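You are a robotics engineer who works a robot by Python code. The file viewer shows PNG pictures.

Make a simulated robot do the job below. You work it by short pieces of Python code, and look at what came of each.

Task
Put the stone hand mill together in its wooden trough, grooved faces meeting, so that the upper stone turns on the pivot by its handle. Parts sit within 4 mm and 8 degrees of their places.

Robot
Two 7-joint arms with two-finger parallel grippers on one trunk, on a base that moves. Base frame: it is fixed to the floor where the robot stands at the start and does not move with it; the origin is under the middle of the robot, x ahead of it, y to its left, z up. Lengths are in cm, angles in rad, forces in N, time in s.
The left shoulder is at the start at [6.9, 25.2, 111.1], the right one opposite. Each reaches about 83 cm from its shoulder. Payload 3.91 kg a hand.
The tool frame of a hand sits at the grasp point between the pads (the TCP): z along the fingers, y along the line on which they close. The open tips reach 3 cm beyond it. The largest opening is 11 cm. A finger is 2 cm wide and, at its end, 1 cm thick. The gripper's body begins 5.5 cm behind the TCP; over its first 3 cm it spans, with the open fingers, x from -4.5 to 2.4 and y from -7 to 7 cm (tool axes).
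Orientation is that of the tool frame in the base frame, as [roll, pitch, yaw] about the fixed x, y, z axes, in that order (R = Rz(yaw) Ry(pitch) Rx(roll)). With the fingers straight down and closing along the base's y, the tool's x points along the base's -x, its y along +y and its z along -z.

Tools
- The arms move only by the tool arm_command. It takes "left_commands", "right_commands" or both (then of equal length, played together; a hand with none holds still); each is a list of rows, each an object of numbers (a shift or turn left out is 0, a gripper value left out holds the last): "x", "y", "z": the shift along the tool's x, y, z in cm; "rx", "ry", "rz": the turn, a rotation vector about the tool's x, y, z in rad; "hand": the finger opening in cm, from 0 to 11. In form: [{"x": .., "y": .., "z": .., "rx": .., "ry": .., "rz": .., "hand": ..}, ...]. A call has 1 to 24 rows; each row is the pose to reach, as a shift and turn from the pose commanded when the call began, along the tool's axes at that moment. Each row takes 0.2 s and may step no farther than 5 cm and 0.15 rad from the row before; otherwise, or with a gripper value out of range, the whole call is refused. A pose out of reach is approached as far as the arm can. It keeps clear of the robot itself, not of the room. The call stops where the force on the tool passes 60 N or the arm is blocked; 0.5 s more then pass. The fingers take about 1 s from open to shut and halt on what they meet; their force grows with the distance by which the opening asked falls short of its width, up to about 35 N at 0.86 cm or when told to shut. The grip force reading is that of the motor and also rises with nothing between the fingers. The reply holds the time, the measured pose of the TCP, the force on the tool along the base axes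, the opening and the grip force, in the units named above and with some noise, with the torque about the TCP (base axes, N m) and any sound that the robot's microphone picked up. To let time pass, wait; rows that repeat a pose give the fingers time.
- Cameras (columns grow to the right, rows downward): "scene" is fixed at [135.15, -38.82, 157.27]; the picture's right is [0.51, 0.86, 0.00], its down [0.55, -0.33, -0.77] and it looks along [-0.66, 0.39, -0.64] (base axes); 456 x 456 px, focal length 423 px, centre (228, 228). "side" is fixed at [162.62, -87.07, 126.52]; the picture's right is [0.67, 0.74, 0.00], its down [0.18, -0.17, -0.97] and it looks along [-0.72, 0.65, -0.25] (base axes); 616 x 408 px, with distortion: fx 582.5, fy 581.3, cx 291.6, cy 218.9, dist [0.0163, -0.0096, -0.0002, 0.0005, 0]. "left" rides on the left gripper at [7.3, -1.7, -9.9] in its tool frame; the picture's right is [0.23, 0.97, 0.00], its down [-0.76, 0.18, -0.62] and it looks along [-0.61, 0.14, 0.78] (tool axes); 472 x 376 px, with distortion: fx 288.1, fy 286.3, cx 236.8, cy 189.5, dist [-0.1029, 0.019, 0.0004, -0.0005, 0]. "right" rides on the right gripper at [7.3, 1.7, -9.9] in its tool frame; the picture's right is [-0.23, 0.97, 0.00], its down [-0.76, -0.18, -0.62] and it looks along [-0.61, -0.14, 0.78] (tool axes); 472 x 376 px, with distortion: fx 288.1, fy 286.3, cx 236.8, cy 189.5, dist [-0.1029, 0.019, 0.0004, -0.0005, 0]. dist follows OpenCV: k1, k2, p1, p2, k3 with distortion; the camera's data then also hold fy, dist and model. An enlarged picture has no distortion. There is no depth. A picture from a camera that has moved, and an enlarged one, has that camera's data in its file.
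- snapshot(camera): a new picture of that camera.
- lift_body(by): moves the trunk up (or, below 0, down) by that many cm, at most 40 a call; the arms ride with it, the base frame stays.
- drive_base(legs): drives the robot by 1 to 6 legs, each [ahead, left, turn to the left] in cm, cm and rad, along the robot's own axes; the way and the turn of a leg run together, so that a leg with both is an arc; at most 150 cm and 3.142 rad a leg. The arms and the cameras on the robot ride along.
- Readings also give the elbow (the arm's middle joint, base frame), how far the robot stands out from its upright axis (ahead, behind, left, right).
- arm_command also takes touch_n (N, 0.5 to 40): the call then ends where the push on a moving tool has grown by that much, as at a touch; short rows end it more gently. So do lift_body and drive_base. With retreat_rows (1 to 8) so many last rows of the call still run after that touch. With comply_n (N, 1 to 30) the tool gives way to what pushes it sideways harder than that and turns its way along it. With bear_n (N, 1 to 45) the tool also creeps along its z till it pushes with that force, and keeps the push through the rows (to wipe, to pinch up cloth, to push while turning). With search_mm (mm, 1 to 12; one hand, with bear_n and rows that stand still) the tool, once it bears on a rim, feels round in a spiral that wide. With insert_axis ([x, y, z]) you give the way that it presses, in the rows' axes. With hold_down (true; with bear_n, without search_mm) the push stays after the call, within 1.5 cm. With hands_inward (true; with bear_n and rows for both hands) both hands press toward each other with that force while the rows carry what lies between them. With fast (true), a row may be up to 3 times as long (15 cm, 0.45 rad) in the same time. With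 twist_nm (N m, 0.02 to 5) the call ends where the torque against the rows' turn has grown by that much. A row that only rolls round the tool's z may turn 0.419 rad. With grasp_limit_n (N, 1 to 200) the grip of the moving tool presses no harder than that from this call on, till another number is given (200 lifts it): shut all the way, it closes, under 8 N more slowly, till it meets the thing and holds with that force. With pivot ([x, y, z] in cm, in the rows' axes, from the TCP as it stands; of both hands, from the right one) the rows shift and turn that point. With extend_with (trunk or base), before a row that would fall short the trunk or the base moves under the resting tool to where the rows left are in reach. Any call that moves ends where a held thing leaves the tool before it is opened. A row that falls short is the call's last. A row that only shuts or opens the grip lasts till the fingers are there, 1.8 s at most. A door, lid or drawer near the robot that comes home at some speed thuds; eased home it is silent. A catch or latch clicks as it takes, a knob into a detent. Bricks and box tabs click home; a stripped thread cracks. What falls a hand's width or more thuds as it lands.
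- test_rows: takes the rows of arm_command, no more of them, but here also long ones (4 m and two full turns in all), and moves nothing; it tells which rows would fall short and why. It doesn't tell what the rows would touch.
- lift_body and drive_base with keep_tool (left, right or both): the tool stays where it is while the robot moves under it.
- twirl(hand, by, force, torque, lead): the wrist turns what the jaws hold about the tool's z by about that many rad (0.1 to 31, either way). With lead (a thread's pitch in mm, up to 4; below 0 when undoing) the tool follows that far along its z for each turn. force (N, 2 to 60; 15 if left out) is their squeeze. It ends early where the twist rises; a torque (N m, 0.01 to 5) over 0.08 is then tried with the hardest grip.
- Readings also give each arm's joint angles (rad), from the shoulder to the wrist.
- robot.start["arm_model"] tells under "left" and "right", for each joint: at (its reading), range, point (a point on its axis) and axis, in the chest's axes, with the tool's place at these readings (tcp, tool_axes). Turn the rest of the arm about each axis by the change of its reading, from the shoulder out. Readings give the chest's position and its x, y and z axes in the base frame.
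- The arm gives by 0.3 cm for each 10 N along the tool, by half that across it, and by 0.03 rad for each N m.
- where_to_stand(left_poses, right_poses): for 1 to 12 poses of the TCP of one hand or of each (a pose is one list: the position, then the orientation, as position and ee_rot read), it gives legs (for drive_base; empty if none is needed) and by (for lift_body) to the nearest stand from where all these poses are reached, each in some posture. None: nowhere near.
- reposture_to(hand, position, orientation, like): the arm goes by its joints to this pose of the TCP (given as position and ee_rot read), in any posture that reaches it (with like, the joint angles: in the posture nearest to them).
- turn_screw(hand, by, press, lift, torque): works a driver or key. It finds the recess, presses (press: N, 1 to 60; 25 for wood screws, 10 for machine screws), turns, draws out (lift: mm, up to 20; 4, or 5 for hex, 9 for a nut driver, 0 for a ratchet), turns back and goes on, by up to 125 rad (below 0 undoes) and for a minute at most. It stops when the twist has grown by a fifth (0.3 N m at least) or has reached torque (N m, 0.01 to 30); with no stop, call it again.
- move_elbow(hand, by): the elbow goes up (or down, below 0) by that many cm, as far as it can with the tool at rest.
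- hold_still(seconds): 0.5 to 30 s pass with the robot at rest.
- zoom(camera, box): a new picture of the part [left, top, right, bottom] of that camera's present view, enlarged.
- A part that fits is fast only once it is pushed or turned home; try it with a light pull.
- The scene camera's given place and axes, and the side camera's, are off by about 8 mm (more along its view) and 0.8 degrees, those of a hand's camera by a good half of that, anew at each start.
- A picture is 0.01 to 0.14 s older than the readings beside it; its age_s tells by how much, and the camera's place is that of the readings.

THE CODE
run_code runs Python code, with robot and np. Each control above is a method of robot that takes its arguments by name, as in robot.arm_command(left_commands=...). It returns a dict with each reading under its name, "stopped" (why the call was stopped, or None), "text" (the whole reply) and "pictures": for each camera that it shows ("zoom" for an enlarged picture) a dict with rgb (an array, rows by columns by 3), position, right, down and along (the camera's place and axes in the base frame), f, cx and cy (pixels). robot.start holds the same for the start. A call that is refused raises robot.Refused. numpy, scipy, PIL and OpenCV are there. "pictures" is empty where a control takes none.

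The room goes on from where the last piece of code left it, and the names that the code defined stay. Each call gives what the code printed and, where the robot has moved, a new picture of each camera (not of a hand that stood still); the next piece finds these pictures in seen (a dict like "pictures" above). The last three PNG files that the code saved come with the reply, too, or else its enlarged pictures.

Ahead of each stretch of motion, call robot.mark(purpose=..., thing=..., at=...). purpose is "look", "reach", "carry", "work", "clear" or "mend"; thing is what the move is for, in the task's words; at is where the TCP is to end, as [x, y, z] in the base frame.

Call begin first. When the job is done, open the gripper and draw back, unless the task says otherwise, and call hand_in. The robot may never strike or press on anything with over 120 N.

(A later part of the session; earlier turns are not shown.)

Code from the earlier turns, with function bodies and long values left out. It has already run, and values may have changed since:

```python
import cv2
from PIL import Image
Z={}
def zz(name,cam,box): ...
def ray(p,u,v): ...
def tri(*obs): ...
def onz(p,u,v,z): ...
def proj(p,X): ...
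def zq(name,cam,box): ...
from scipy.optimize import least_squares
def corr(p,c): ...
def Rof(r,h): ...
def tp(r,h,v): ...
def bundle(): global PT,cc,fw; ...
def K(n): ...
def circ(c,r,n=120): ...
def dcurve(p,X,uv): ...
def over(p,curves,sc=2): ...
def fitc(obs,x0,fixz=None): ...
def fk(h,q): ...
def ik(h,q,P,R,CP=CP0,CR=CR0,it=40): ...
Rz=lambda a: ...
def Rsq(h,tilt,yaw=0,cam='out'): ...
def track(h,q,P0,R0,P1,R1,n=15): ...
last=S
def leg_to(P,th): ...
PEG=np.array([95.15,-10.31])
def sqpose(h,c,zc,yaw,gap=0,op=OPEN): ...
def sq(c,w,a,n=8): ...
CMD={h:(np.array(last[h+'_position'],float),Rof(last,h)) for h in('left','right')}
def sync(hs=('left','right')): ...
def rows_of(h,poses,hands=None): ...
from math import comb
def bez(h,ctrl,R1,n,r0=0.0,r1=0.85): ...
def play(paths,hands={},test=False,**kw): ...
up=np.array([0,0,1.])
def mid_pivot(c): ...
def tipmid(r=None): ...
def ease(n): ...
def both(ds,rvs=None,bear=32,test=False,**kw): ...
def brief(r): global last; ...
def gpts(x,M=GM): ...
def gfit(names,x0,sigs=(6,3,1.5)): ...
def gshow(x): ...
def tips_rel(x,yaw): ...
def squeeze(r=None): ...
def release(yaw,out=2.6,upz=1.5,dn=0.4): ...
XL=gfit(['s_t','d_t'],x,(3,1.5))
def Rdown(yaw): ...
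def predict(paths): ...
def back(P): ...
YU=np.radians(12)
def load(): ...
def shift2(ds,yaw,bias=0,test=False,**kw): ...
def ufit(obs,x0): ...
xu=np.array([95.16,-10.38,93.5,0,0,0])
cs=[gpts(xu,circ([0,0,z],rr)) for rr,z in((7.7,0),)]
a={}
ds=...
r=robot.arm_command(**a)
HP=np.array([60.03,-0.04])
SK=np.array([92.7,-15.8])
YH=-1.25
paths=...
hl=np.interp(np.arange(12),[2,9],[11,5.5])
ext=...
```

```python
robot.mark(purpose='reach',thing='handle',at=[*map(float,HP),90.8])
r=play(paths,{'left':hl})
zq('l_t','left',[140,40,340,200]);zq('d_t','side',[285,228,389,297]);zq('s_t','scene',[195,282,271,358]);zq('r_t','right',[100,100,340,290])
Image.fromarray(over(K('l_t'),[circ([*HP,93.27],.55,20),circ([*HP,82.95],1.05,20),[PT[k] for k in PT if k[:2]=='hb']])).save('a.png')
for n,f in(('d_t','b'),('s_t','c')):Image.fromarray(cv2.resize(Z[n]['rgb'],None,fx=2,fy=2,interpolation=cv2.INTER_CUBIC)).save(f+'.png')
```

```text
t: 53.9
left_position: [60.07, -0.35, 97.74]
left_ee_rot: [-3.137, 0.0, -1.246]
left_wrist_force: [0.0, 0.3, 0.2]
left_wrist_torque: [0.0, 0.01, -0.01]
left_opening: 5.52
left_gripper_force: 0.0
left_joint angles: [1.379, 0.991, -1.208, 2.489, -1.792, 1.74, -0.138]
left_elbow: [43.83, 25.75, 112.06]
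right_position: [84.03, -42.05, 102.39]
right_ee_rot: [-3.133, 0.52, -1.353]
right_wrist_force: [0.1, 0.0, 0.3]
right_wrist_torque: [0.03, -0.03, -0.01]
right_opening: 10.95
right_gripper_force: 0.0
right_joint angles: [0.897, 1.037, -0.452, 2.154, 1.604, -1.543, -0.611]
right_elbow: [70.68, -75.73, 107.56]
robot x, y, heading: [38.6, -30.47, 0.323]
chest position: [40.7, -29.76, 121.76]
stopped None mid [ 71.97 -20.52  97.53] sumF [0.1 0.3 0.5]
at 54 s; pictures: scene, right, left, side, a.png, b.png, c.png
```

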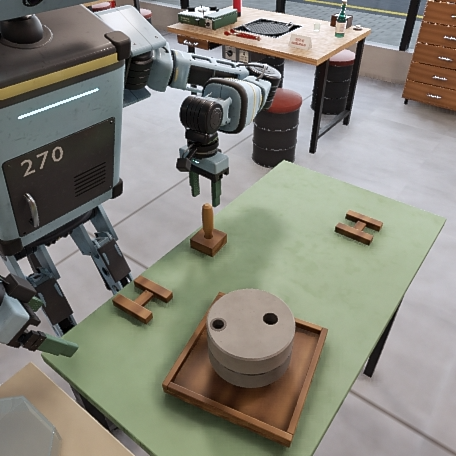

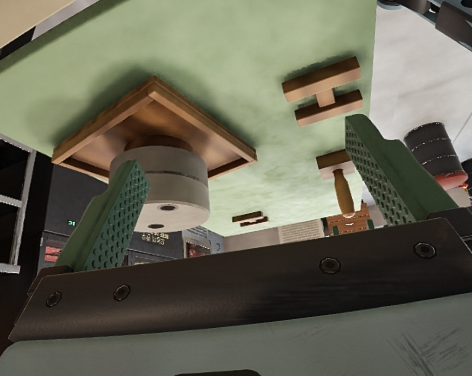

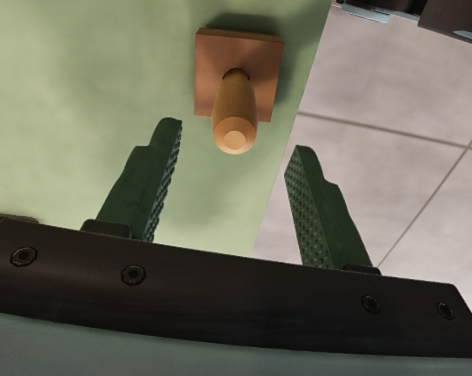

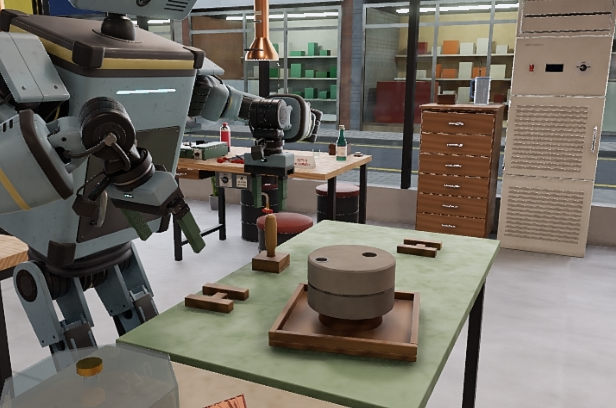

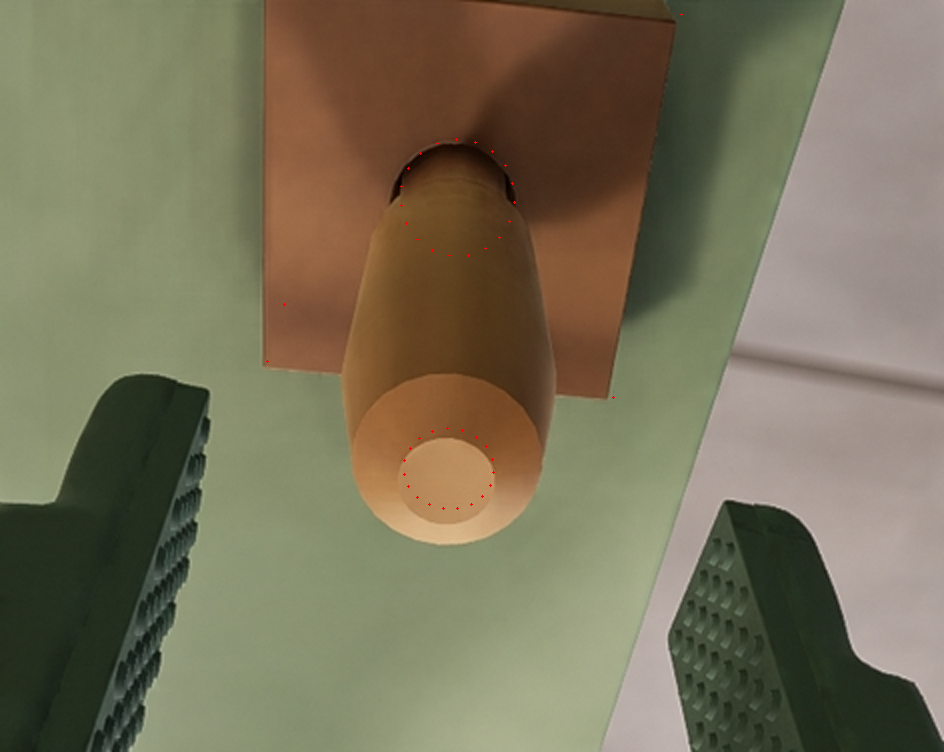

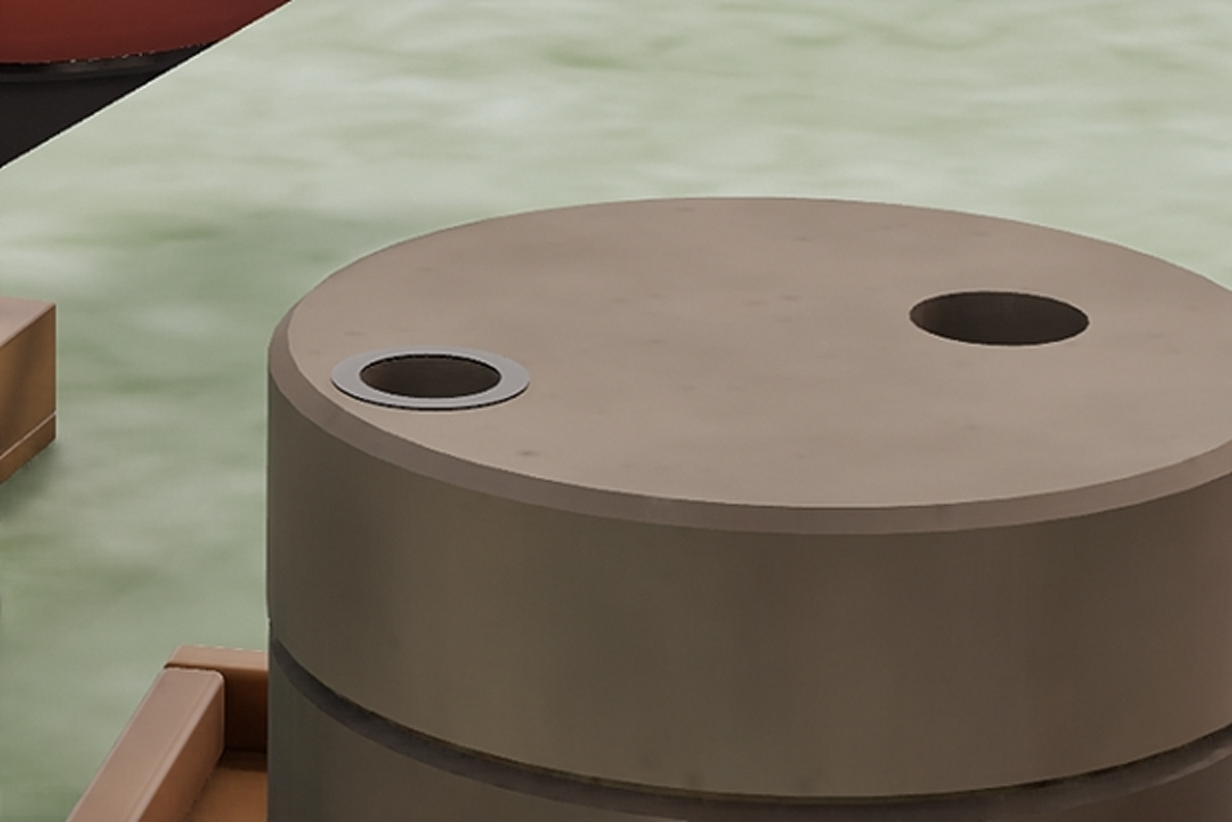

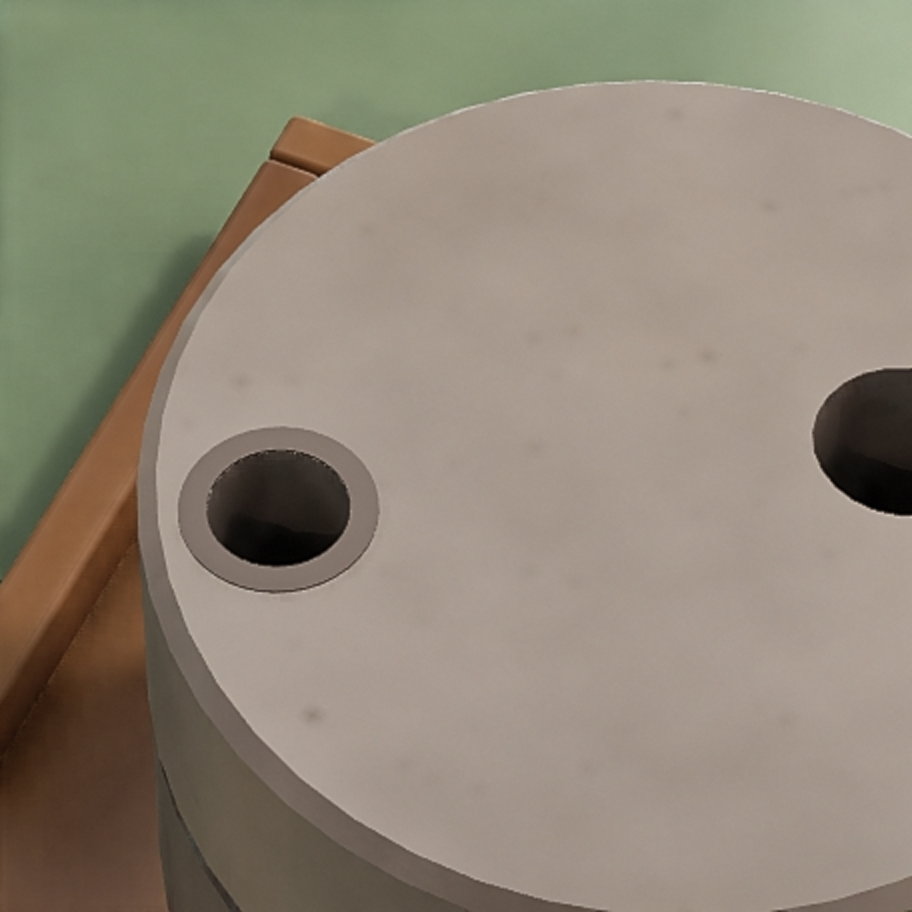

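```python
SK,e=tri((K('d_t'),430/2,377/2),(K('s_t'),279/2,508/2));print('socket',SK,e)
sync(['left']);Pg=np.array([60.05,0.05,90.0])
p=bez('left',[Pg+3*up,Pg],Rdown(YH),6)
r=play({'left':p+[p[-1]]},{'left':[5.5,5.2,4.8,4.4,4.0,3.8,0]})
ZH=r['left_position'][2]
if 2.0<r['left_opening']<2.9:
    Pt=np.r_[SK[:2],104.5]
    robot.mark(purpose='carry',thing='handle',at=[float(SK[0]),float(SK[1]),100.0])
    keep=CMD['left'];first=[(Pg+z*up,Rdown(YH)) for z in(.6,1.8,3.4)]
    cp=np.array([Pg+3.4*up,Pg+[2,-1,15],Pt+[-8,4,2],Pt]);t=np.linspace(0,1,200)
    Bz=sum(comb(3,i)*np.outer(t**i*(1-t)**(3-i),cp[i]) for i in range(4));s=np.r_[0,np.cumsum(np.linalg.norm(np.diff(Bz,axis=0),axis=1))]
    paths={'left':first+[(np.array([np.interp(e*s[-1],s,Bz[:,j]) for j in range(3)]),Rdown(YH)) for e in ease(12)]}
    print([(round(np.linalg.norm(p[0][:2]-PEG),1),round(p[0][2]-9.5,1)) for p in paths['left']])
    if 'every row' in play(paths,test=True)['text']: r=play(paths)
zq('d_t','side',[270,205,374,274]);zq('s_t','scene',[180,268,256,344]);zq('l_t','left',[160,20,320,148]);zq('r_t','right',[130,170,230,250])
for n,f in(('d_t','a'),('s_t','b')):Image.fromarray(cv2.resize(Z[n]['rgb'],None,fx=2,fy=2,interpolation=cv2.INTER_CUBIC)).save(f+'.png')
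Image.fromarray(np.hstack([Z['l_t']['rgb'],Z['r_t']['rgb']])).save('c.png')
```

```text
socket [ 92.74 -15.78  93.45] [np.float64(0.032805012542727975), np.float64(0.03280501254274765)]
t: 56.0
left_position: [60.2, 0.18, 90.03]
left_ee_rot: [3.136, -0.003, -1.254]
left_wrist_force: [-0.3, -0.2, 0.2]
left_wrist_torque: [-0.02, 0.01, 0.02]
left_opening: 2.82
left_gripper_force: 35.0
left_joint angles: [1.215, 1.004, -1.316, 2.398, -2.032, 1.606, -0.234]
left_elbow: [41.63, 25.33, 109.08]
right_position: [84.02, -42.0, 102.38]
right_ee_rot: [-3.133, 0.52, -1.353]
right_wrist_force: [-0.9, -0.1, -0.5]
right_wrist_torque: [-0.02, 0.01, -0.02]
right_opening: 10.95
right_gripper_force: 0.1
right_joint angles: [0.897, 1.037, -0.452, 2.154, 1.602, -1.545, -0.611]
right_elbow: [70.73, -76.07, 107.43]
robot x, y, heading: [38.6, -30.47, 0.323]
chest position: [40.71, -29.75, 121.76]
stopped None mid [ 72.02 -20.24  93.67] sumF [-1.2 -0.3 -0.3]
[(np.float64(36.6), np.float64(81.1)), (np.float64(36.6), np.float64(82.3)), (np.float64(36.6), np.float64(83.9)), (np.float64(36.1), np.float64(85.5)), (np.float64(34.8), np.float64(87.8)), (np.float64(32.4), np.float64(90.1)), (np.float64(29.0), np.float64(92.0)), (np.float64(25.1), np.float64(93.6)), (np.float64(20.9), np.float64(94.6)), (np.float64(16.7), np.float64(95.3)), (np.float64(12.8), np.float64(95.7)), (np.float64(9.5), np.float64(95.7)), (np.float64(7.2), np.float64(95.6)), (np.float64(6.1), np.float64(95.3)), (np.float64(6.0), np.float64(95.0))]
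every row is in reach
t: 59.6
left_position: [92.63, -15.62, 104.61]
left_ee_rot: [3.141, 0.001, -1.254]
left_wrist_force: [0.5, 0.2, -0.6]
left_wrist_torque: [-0.04, 0.02, 0.02]
left_opening: 2.82
left_gripper_force: 34.9
left_joint angles: [1.841, -0.028, -1.412, 0.99, -1.689, 1.684, -0.564]
left_elbow: [66.95, 1.63, 120.65]
right_position: [83.96, -42.08, 102.41]
right_ee_rot: [-3.133, 0.518, -1.351]
right_wrist_force: [0.4, 0.4, 0.0]
right_wrist_torque: [0.01, 0.01, 0.04]
right_opening: 10.95
right_gripper_force: 0.1
right_joint angles: [0.895, 1.035, -0.454, 2.152, 1.6, -1.543, -0.613]
right_elbow: [70.5, -75.71, 107.65]
robot x, y, heading: [38.6, -30.47, 0.323]
chest position: [40.48, -29.73, 121.76]
stopped None mid [ 88.21 -28.18 100.97] sumF [ 0.9  0.6 -0.6]
at 60 s; pictures: scene, left, side, a.png, b.png, c.png
```

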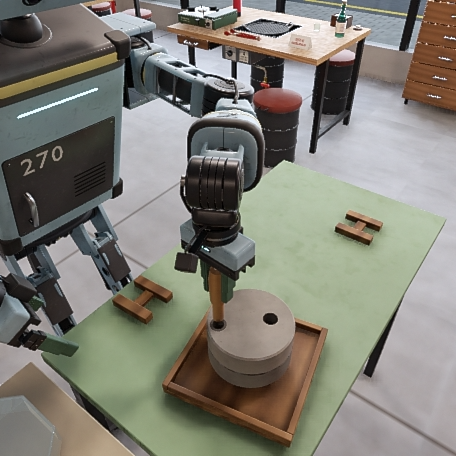

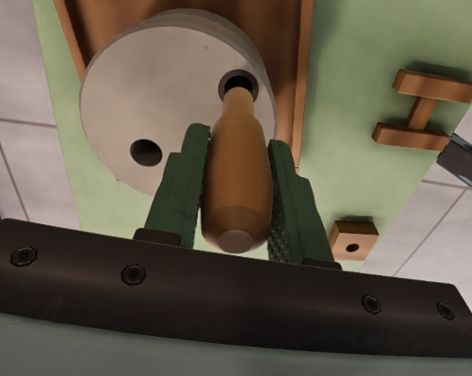

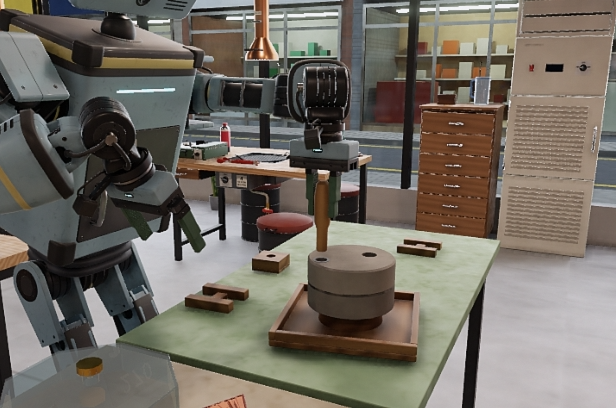

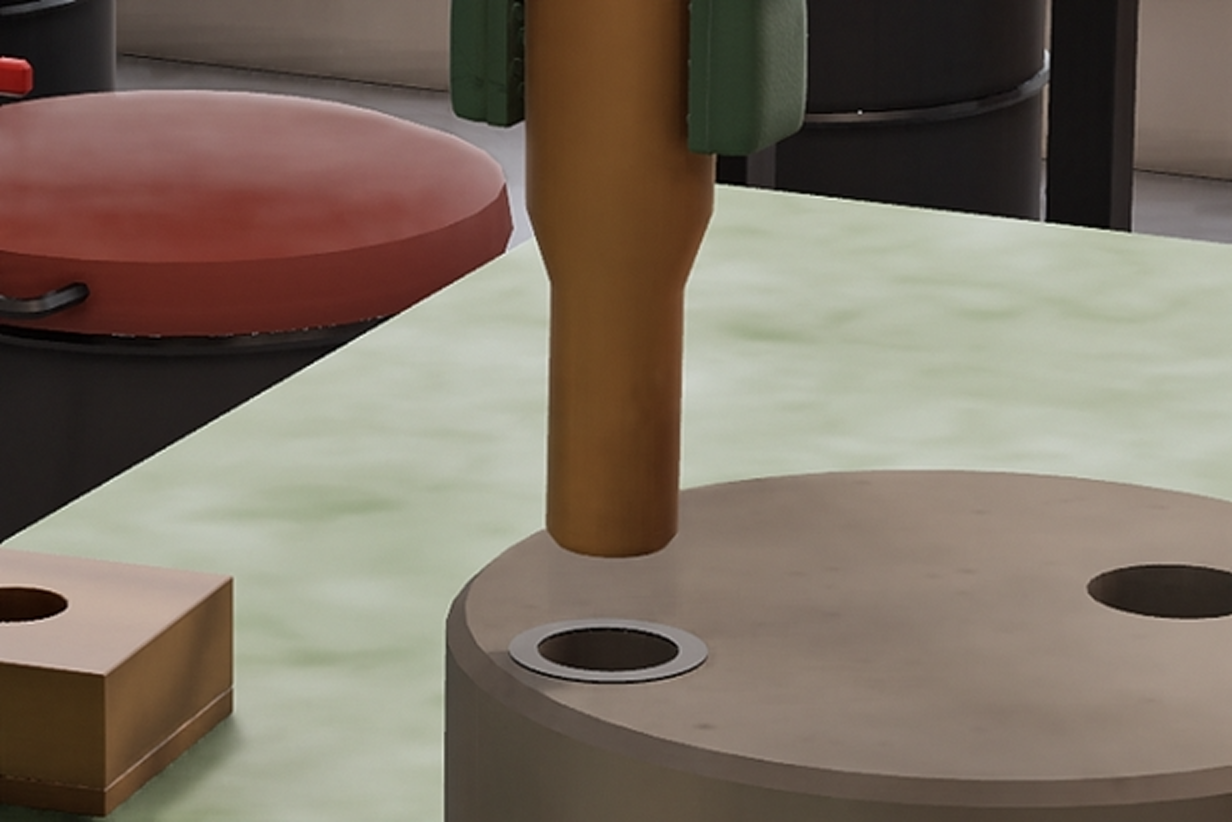

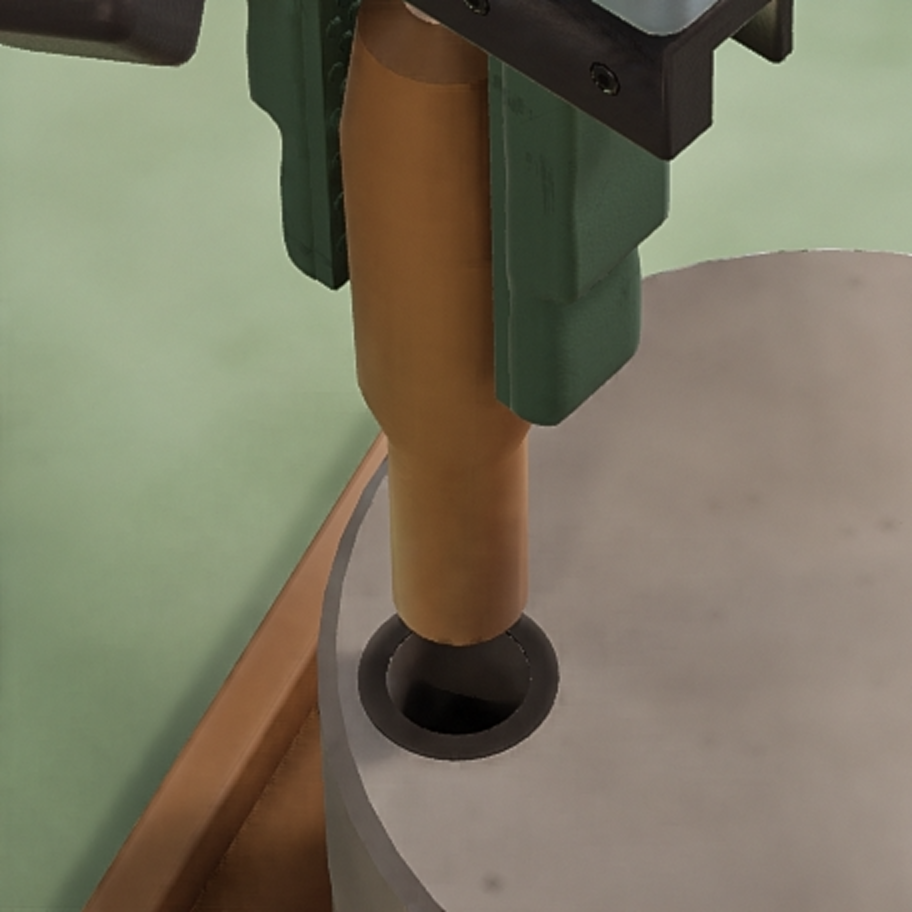

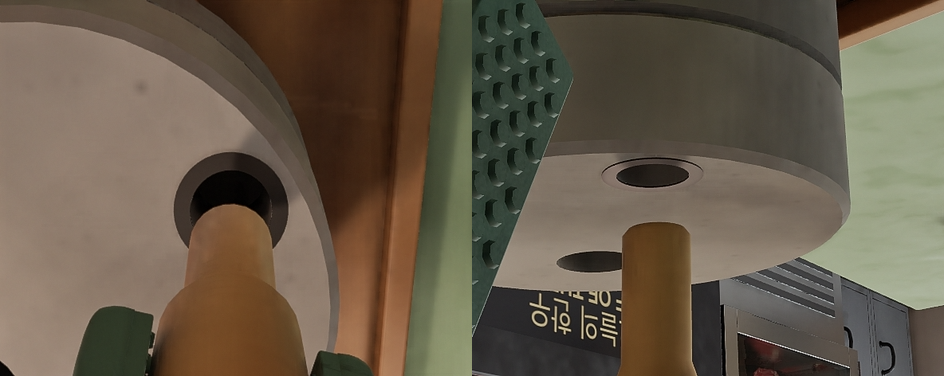

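```python
ob=[('d_t',(306,278.5),(304,325),1),('s_t',(230.2,322.5),(229.5,338),1),('l_t',(230,204),(231.5,205),-1),('r_t',(184.5,222),(181,175),-1)]
def f(x,ob):
    out=[]
    for n,(u,v),sk,sg in ob:
        p=K(n);off=np.array(sk)-proj(p,SK)[0];q=proj(p,circ(x[:3],x[3]))+off
        out+=[(q[:,0].min()+q[:,0].max())/2-u,(q[:,1].max() if sg>0 else q[:,1].min())-v]
    return np.r_[out,(x[3]-.87)/.03]
for o_ in(ob[:2],ob):
    o=least_squares(f,[*SK[:2],95.1,.87],args=(o_,));print(o.x,o.x[:3]-SK,o.fun)
```

```text
[ 92.68 -15.67  95.16   0.87] [-0.06  0.11  1.71] [-0.18 -0.06  0.17  0.08 -0.05]
[ 92.66 -15.62  95.14   0.84] [-0.08  0.16  1.7 ] [ 0.51 -0.33  1.32 -1.66  0.34 -1.93  0.63 -0.55 -1.11]
at 60 s; pictures: none, as the robot has not moved
```

```python
sync(['left']);P0,R0=CMD['left'];Z0H=P0[2]
robot.mark(purpose='carry',thing='handle',at=[float(SK[0]),float(SK[1]),99.9])
ps=[(P0+[.1*min(1,i/2),-.13*min(1,i/2),-5.6*i/14],R0) for i in range(1,15)]
r=play({'left':ps},touch_n=7);sync(['left']);print('depth',Z0H-r['left_position'][2]-1.7)
zq('d_t','side',[270,205,374,274]);zq('s_t','scene',[180,268,256,344])
for n,f in(('d_t','a'),('s_t','b')):Image.fromarray(cv2.resize(Z[n]['rgb'],None,fx=2,fy=2,interpolation=cv2.INTER_CUBIC)).save(f+'.png')
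```

```text
t: 63.0
left_position: [92.8, -15.97, 99.78]
left_ee_rot: [3.138, 0.003, -1.254]
left_wrist_force: [-1.9, 1.1, 1.3]
left_wrist_torque: [0.04, 0.12, -0.03]
left_opening: 2.82
left_gripper_force: 35.5
left_joint angles: [1.77, -0.038, -1.454, 0.969, -1.728, 1.613, -0.574]
left_elbow: [67.17, 1.03, 118.03]
right_position: [83.93, -42.1, 102.4]
right_ee_rot: [-3.133, 0.52, -1.353]
right_wrist_force: [-0.1, 0.3, 1.0]
right_wrist_torque: [-0.03, 0.0, -0.01]
right_opening: 10.95
right_gripper_force: 0.1
right_joint angles: [0.895, 1.035, -0.454, 2.152, 1.6, -1.543, -0.613]
right_elbow: [70.5, -75.71, 107.65]
robot x, y, heading: [38.6, -30.47, 0.323]
chest position: [40.46, -29.74, 121.75]
stopped in row 14 (left hand): the force on the tool changed by as much as was asked; the commanded pose now lies on the row's line, as far along as the tool got
stopped stopped in row 14 (left hand): the force on the tool changed by as much as was asked; the commanded pose now lies on the row's line, as far along as the tool got mid [ 88.27 -28.36  98.56] sumF [-2.   1.4  2.3]
depth 3.129999999999998
at 63 s; pictures: scene, left, side, a.png, b.png
```

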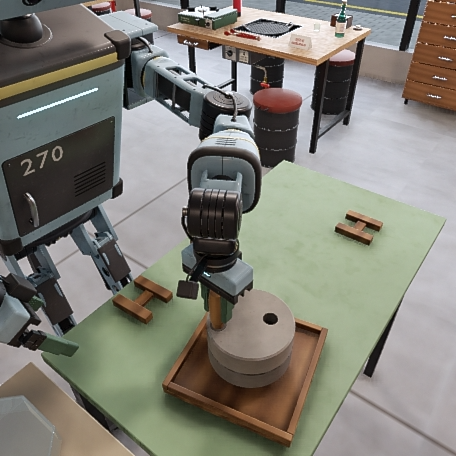

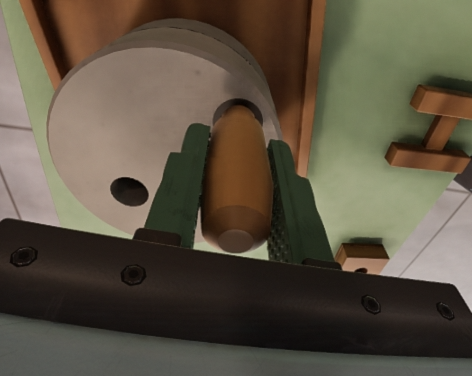

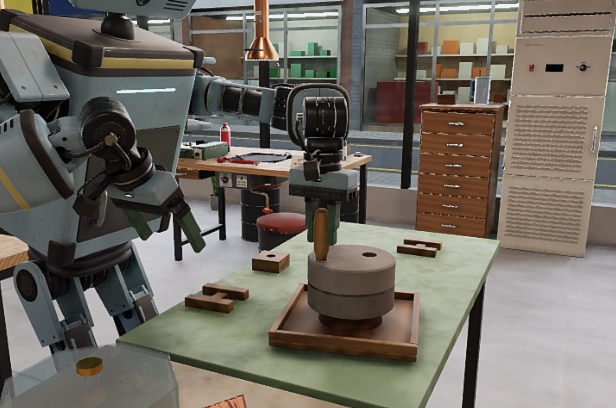

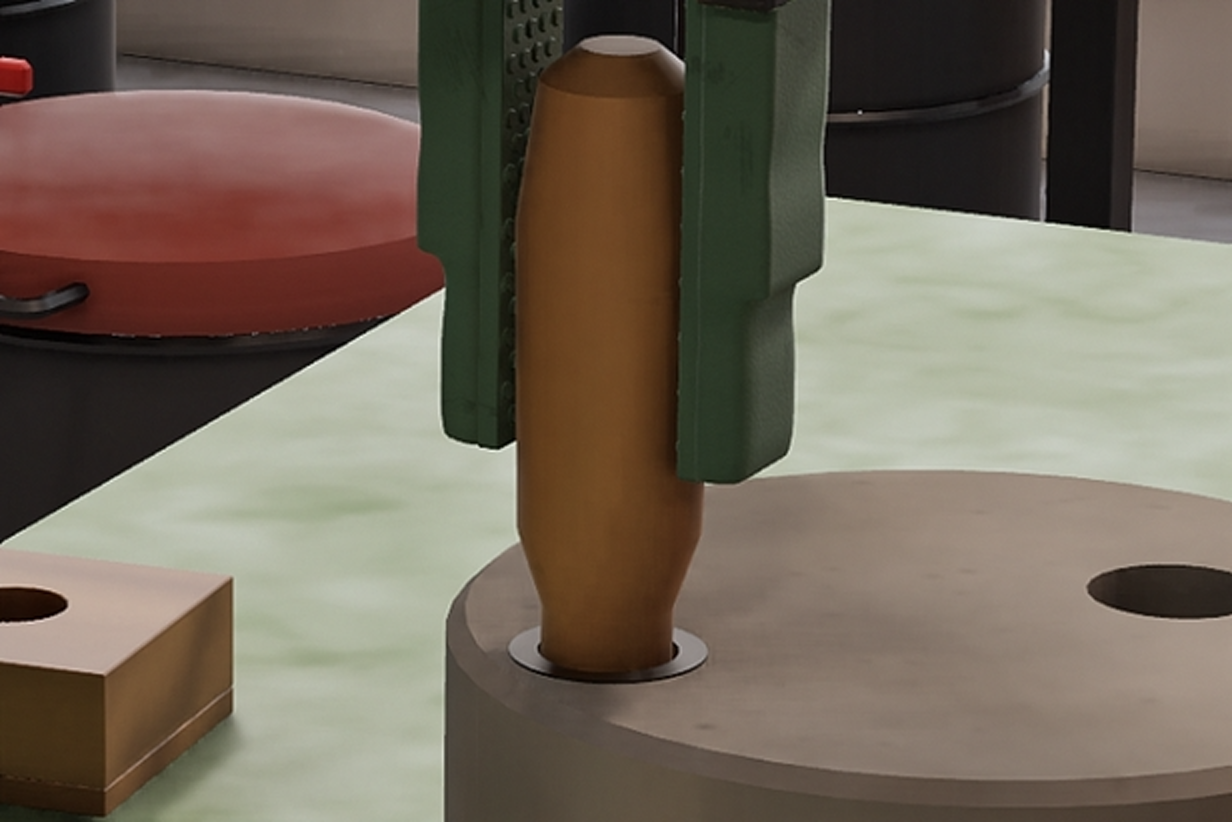

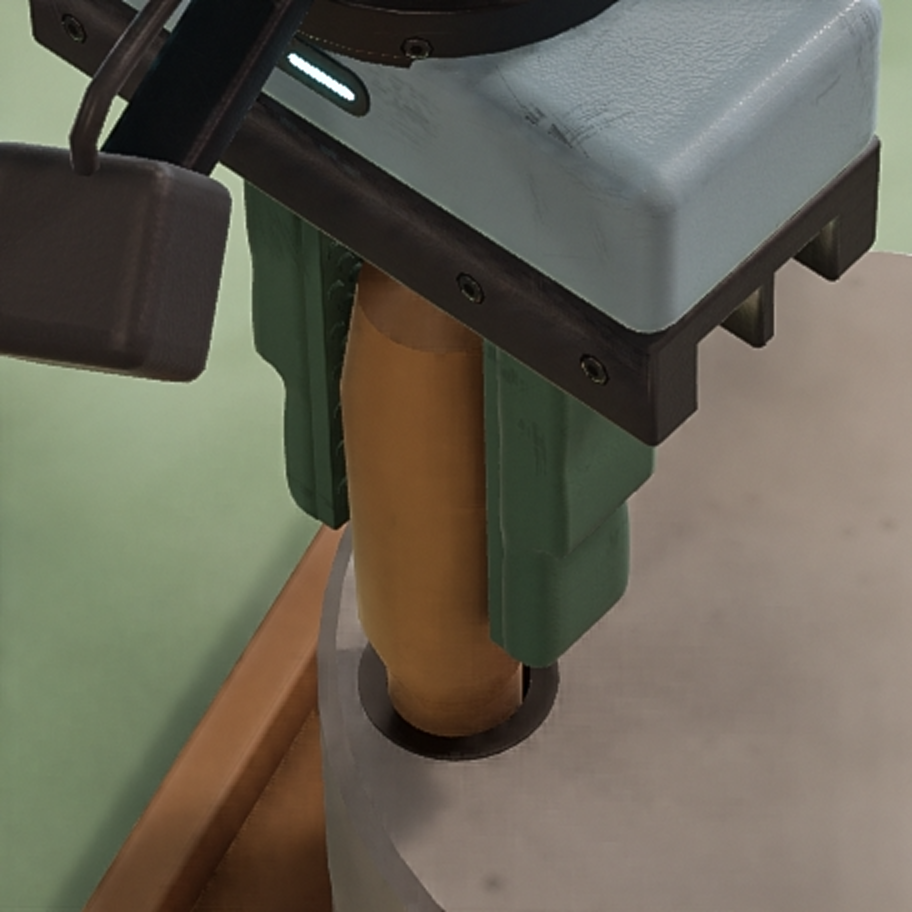

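```python
Z['d_h0']=Z['d_t']
robot.mark(purpose='work',thing='handle',at=[92.8,-15.95,99.5])
r=robot.arm_command(left_commands=[{'z':0}]*7,bear_n=28);brief(r);sync(['left'])
zq('d_t','side',[270,205,374,274])
Image.fromarray(cv2.resize(np.hstack([Z['d_h0']['rgb'][:,180:440],Z['d_t']['rgb'][:,180:440]]),None,fx=2,fy=2,interpolation=cv2.INTER_CUBIC)).save('a.png')
```

```text
t: 64.7
left_position: [92.65, -15.96, 99.62]
left_ee_rot: [-3.139, -0.009, -1.254]
left_wrist_force: [-3.5, 1.5, 25.9]
left_mean force: [-2.62, 1.42, 21.58]
left_wrist_torque: [-0.09, 0.15, 0.01]
left_opening: 2.81
left_gripper_force: 34.8
left_joint angles: [1.763, -0.037, -1.452, 0.969, -1.73, 1.6, -0.578]
left_elbow: [66.9, 0.79, 117.8]
right_position: [83.86, -41.94, 102.33]
right_ee_rot: [-3.133, 0.518, -1.351]
right_wrist_force: [0.0, 1.0, 0.4]
right_mean force: [0.08, 0.01, 0.21]
right_wrist_torque: [-0.03, 0.0, 0.0]
right_opening: 10.95
right_gripper_force: 0.2
right_joint angles: [0.894, 1.035, -0.456, 2.152, 1.6, -1.543, -0.613]
right_elbow: [70.5, -75.71, 107.65]
robot x, y, heading: [38.6, -30.47, 0.323]
chest position: [40.25, -29.94, 121.83]
stopped None mid [ 88.17 -28.29  98.44] sumF [-3.5  2.5 26.3]
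at 65 s; pictures: scene, side, a.png
```

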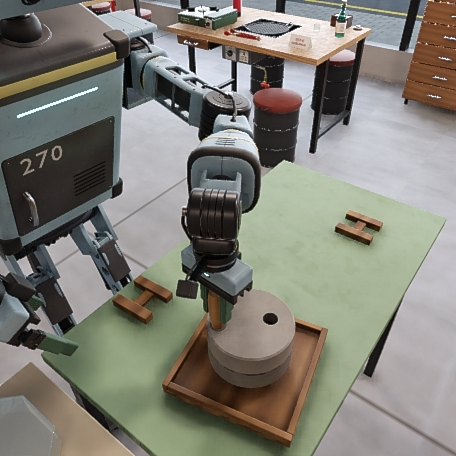

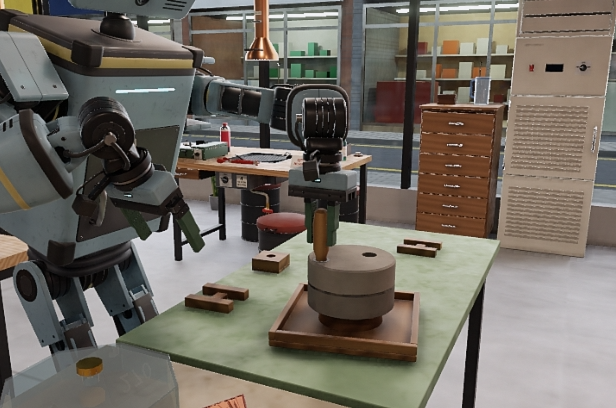

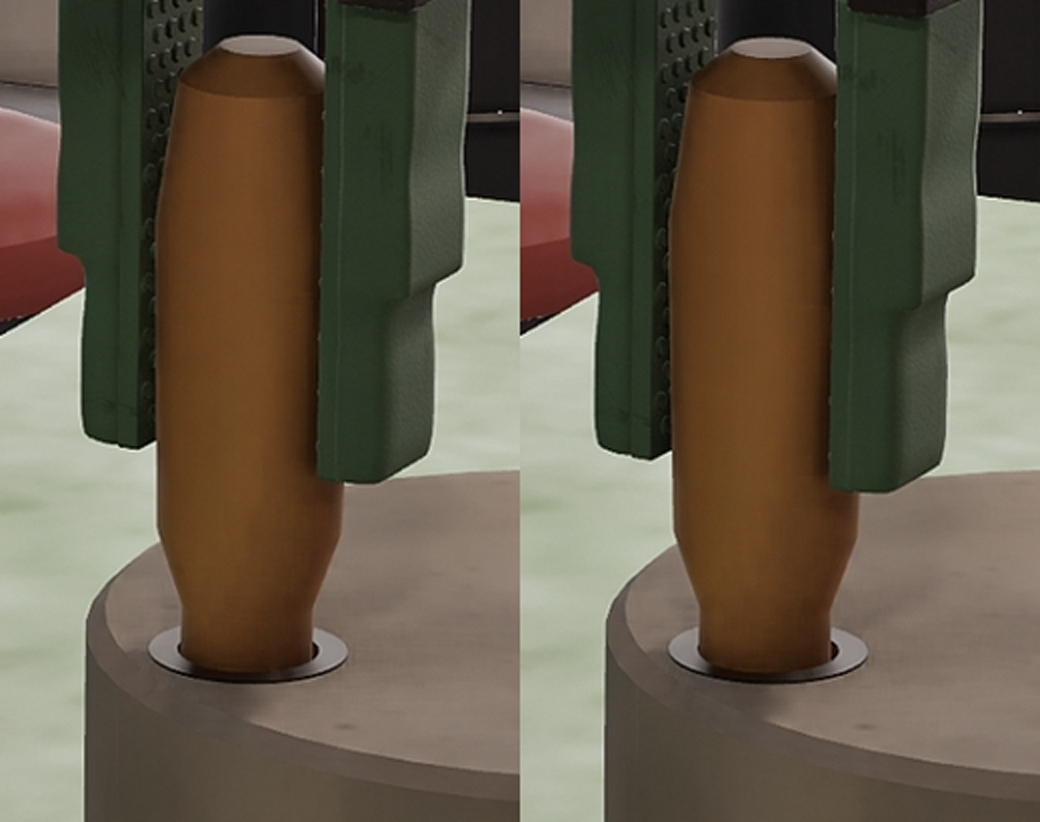

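```python
p=K('l_t');off=np.array([231.5,205])-proj(p,SK)[0]
im=p['rgb'][145:265,165:300].astype(float);im=(np.clip(im/70,0,1)**0.5*255).astype(np.uint8);sc=5
a=cv2.resize(im,None,fx=sc,fy=sc,interpolation=cv2.INTER_CUBIC);b=a.copy()
for d,col in((0,(255,255,0)),(1.7,(0,255,255)),(3.2,(255,0,0)),(3.8,(0,255,0))):
    for u,v in proj(p,circ(SK-[0,0,d],1.04,60))+off-[165,145]: cv2.circle(b,(int(u*sc),int(v*sc)),1,col,-1)
Image.fromarray(np.hstack([a,b])).save('a.png')
zq('r_t','right',[140,180,200,228]);Image.fromarray(cv2.resize(Z['r_t']['rgb'][::-1,::-1],None,fx=2,fy=2)).save('b.png')
```

```text
at 65 s; pictures: a.png, b.png
```

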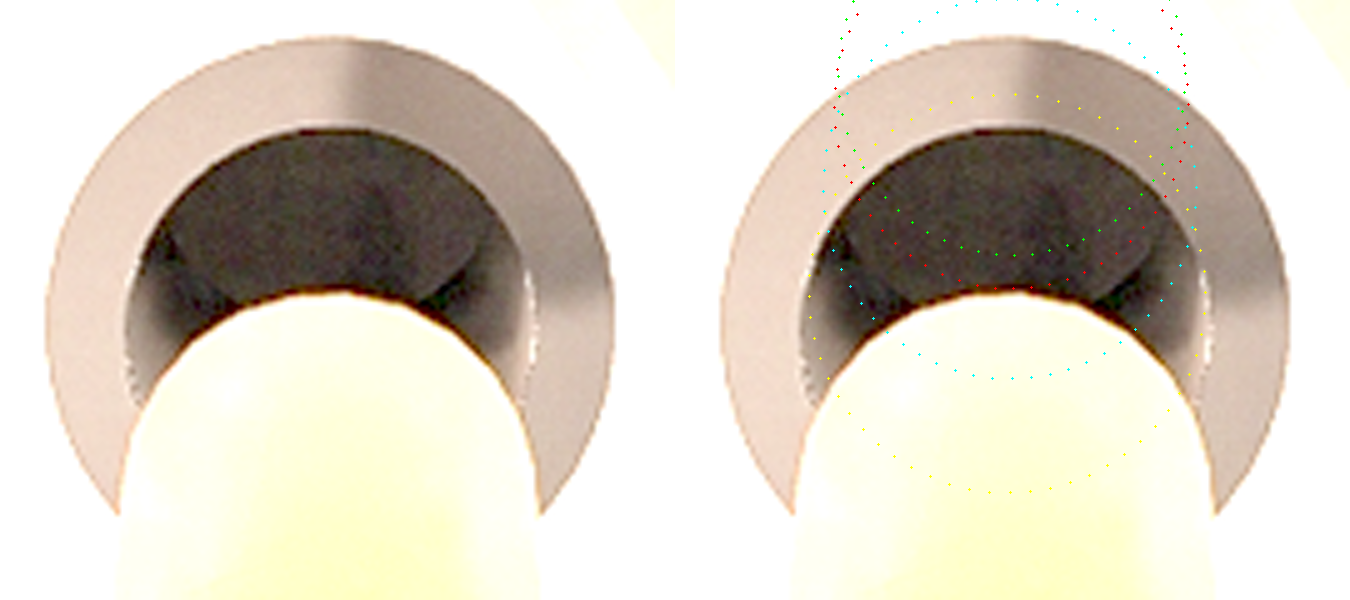

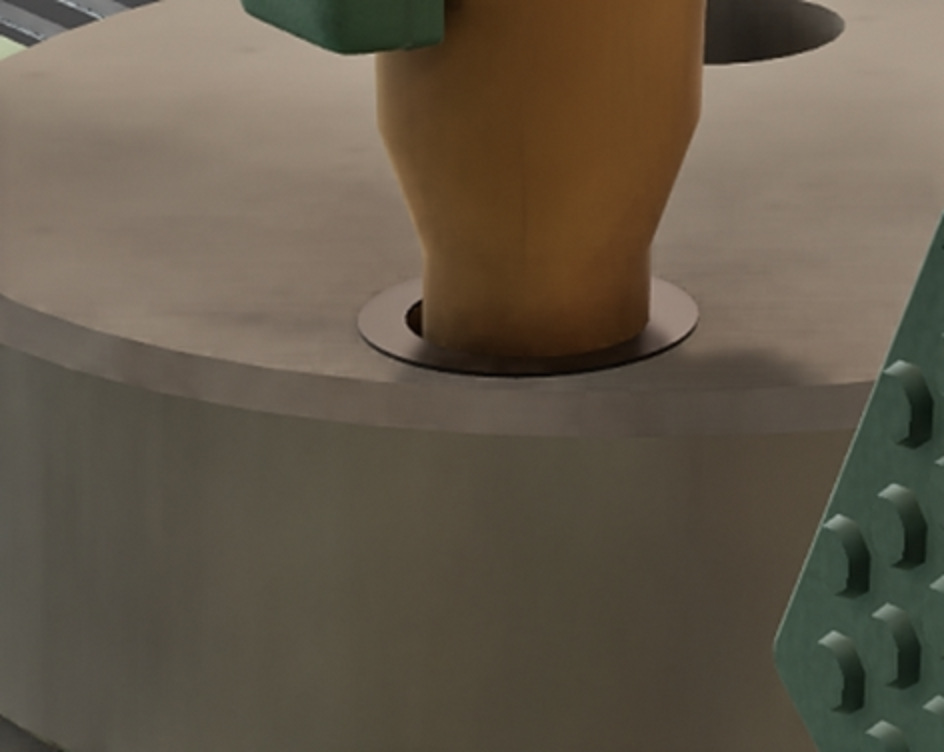

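```python
CEN=np.array([95.19,-10.39,0]);rv=np.r_[SK[:2],0]-CEN;A60=-np.pi/3
robot.mark(purpose='work',thing='handle',at=[float(v) for v in np.array(last['left_position'])+Rz(A60)@rv-rv])
r=robot.arm_command(left_commands=[{'z':-.35},{'z':-.7}]);brief(r);sync(['left'])
P0,R0=CMD['left']
if P0[2]<99.95 and r['left_wrist_force'][2]<12:
    r=play({'left':[(P0+Rz(A60*e)@rv-rv,R0) for e in ease(10)]},touch_n=20);sync(['left'])
zq('d_t','side',[255,200,435,370]);zq('s_t','scene',[155,270,335,450])
mm=[sq([*PEG,82.87],25,np.radians(34.6),30),circ([95.19,-10.39,93.45],7.7)]
for n,f in(('d_t','a'),('s_t','b')):Image.fromarray(over(K(n),mm)).save(f+'.png')
```

```text
t: 65.2
left_position: [92.68, -15.96, 99.62]
left_ee_rot: [3.138, -0.006, -1.255]
left_wrist_force: [-3.4, -0.8, 12.4]
left_wrist_torque: [-0.16, 0.11, -0.01]
left_opening: 2.82
left_gripper_force: 35.0
left_joint angles: [1.766, -0.037, -1.452, 0.97, -1.726, 1.602, -0.576]
left_elbow: [66.9, 0.79, 117.8]
right_position: [83.94, -42.02, 102.39]
right_ee_rot: [-3.133, 0.52, -1.351]
right_wrist_force: [-0.7, -0.3, -0.9]
right_wrist_torque: [-0.02, 0.0, 0.0]
right_opening: 10.95
right_gripper_force: 0.0
right_joint angles: [0.895, 1.035, -0.454, 2.152, 1.6, -1.543, -0.613]
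right_elbow: [70.5, -75.71, 107.65]
robot x, y, heading: [38.6, -30.47, 0.323]
chest position: [40.37, -29.89, 121.96]
stopped None mid [ 88.22 -28.33  98.48] sumF [-4.1 -1.1 11.5]
at 65 s; pictures: scene, side, a.png, b.png
```

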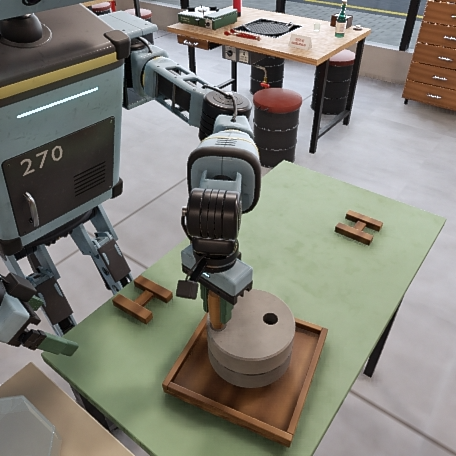

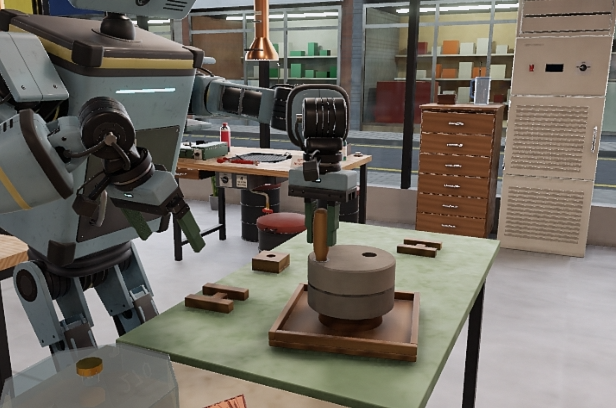

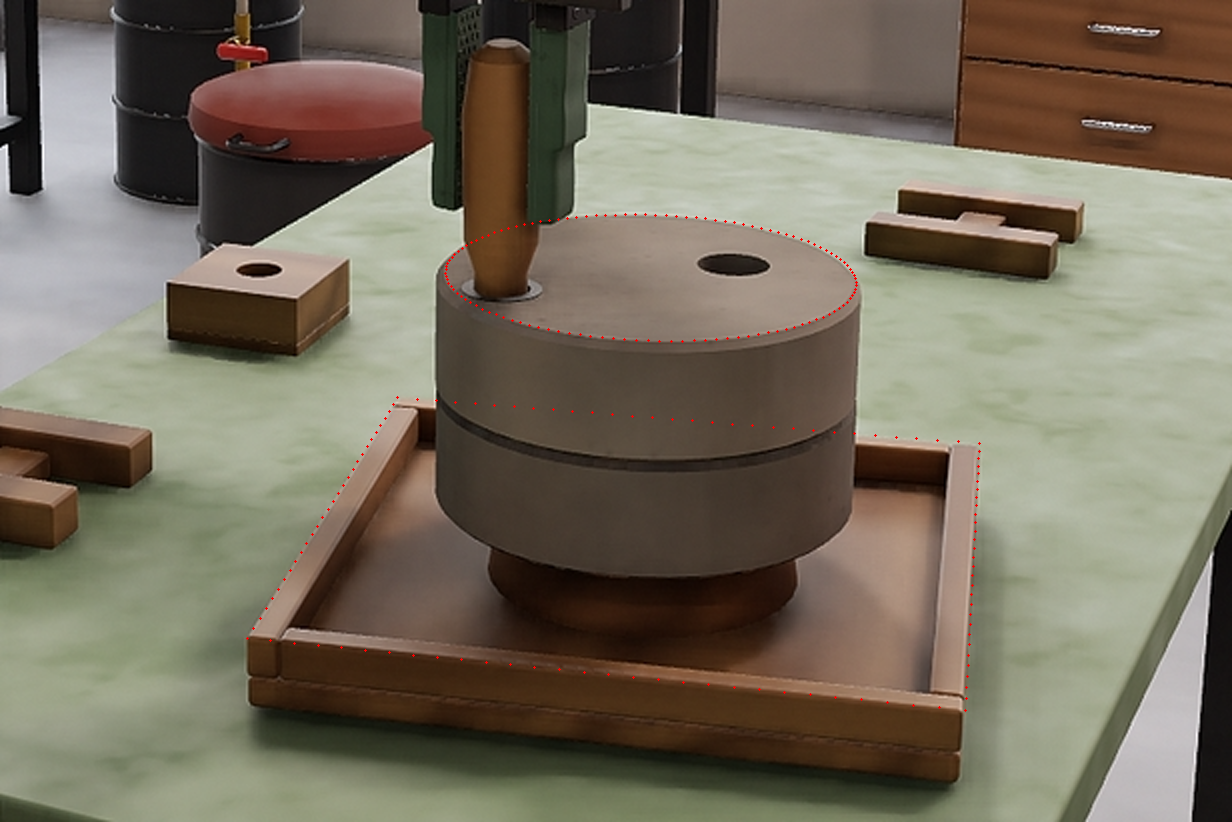

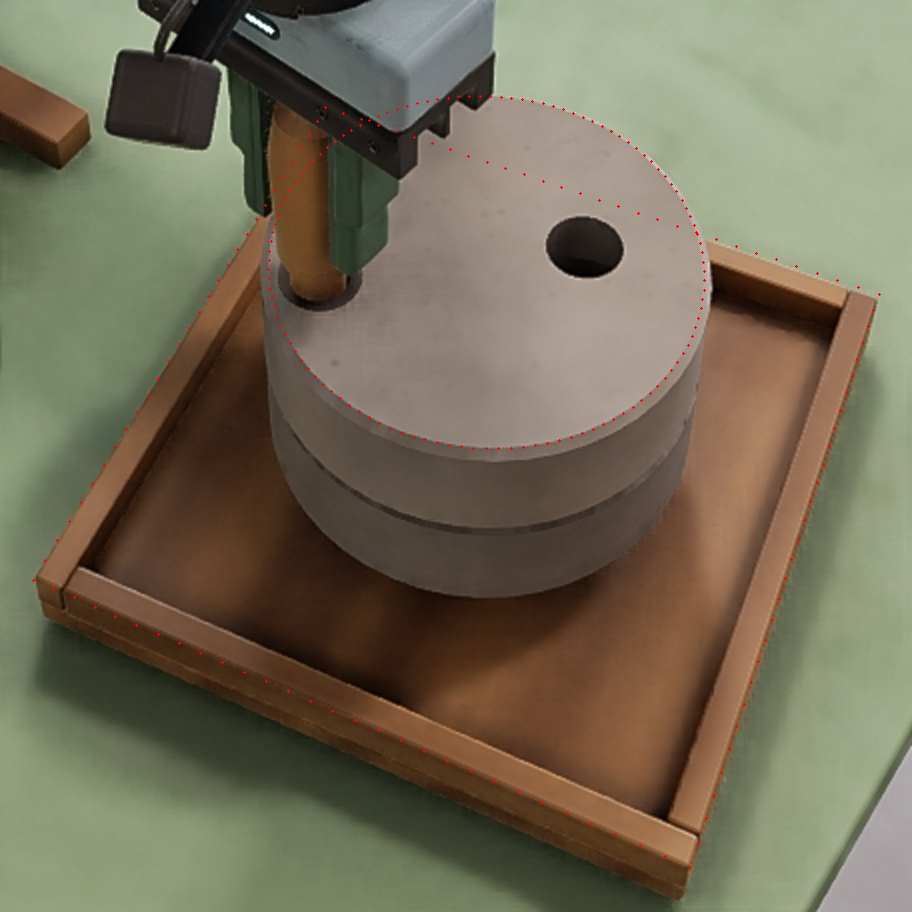

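```python
P0,R0=CMD['left']
robot.mark(purpose='work',thing='handle',at=[float(v) for v in P0+Rz(A60)@rv-rv])
r=play({'left':[(P0+Rz(A60*e)@rv-rv+.45*min(1,(i+1)/2)*up,R0) for i,e in enumerate(ease(10))]},touch_n=24);sync(['left'])
zq('d_t','side',[255,200,435,370]);zq('s_t','scene',[155,270,335,450])
for n,f in(('d_t','a'),('s_t','b')):Image.fromarray(over(K(n),mm)).save(f+'.png')
```

```text
t: 68.6
left_position: [89.64, -12.52, 99.82]
left_ee_rot: [3.136, -0.014, -1.276]
left_wrist_force: [7.8, -6.5, -2.2]
left_wrist_torque: [0.19, 0.1, -0.07]
left_opening: 2.77
left_gripper_force: 34.9
left_joint angles: [1.752, 0.14, -1.445, 1.234, -1.712, 1.62, -0.513]
left_elbow: [65.53, 6.58, 117.6]
right_position: [84.12, -42.06, 102.32]
right_ee_rot: [-3.133, 0.52, -1.351]
right_wrist_force: [0.3, -0.5, -0.8]
right_wrist_torque: [0.01, 0.02, 0.02]
right_opening: 10.95
right_gripper_force: 0.2
right_joint angles: [0.895, 1.035, -0.454, 2.154, 1.602, -1.543, -0.613]
right_elbow: [70.5, -75.71, 107.65]
robot x, y, heading: [38.6, -30.46, 0.323]
chest position: [40.72, -29.86, 121.95]
stopped in row 10 (left hand): the force on the tool changed by as much as was asked; the commanded pose now lies on the row's line, as far along as the tool got
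stopped stopped in row 10 (left hand): the force on the tool changed by as much as was asked; the commanded pose now lies on the row's line, as far along as the tool got mid [ 86.78 -26.64  98.54] sumF [ 8.1 -7.  -3. ]
at 69 s; pictures: scene, left, side, a.png, b.png
```

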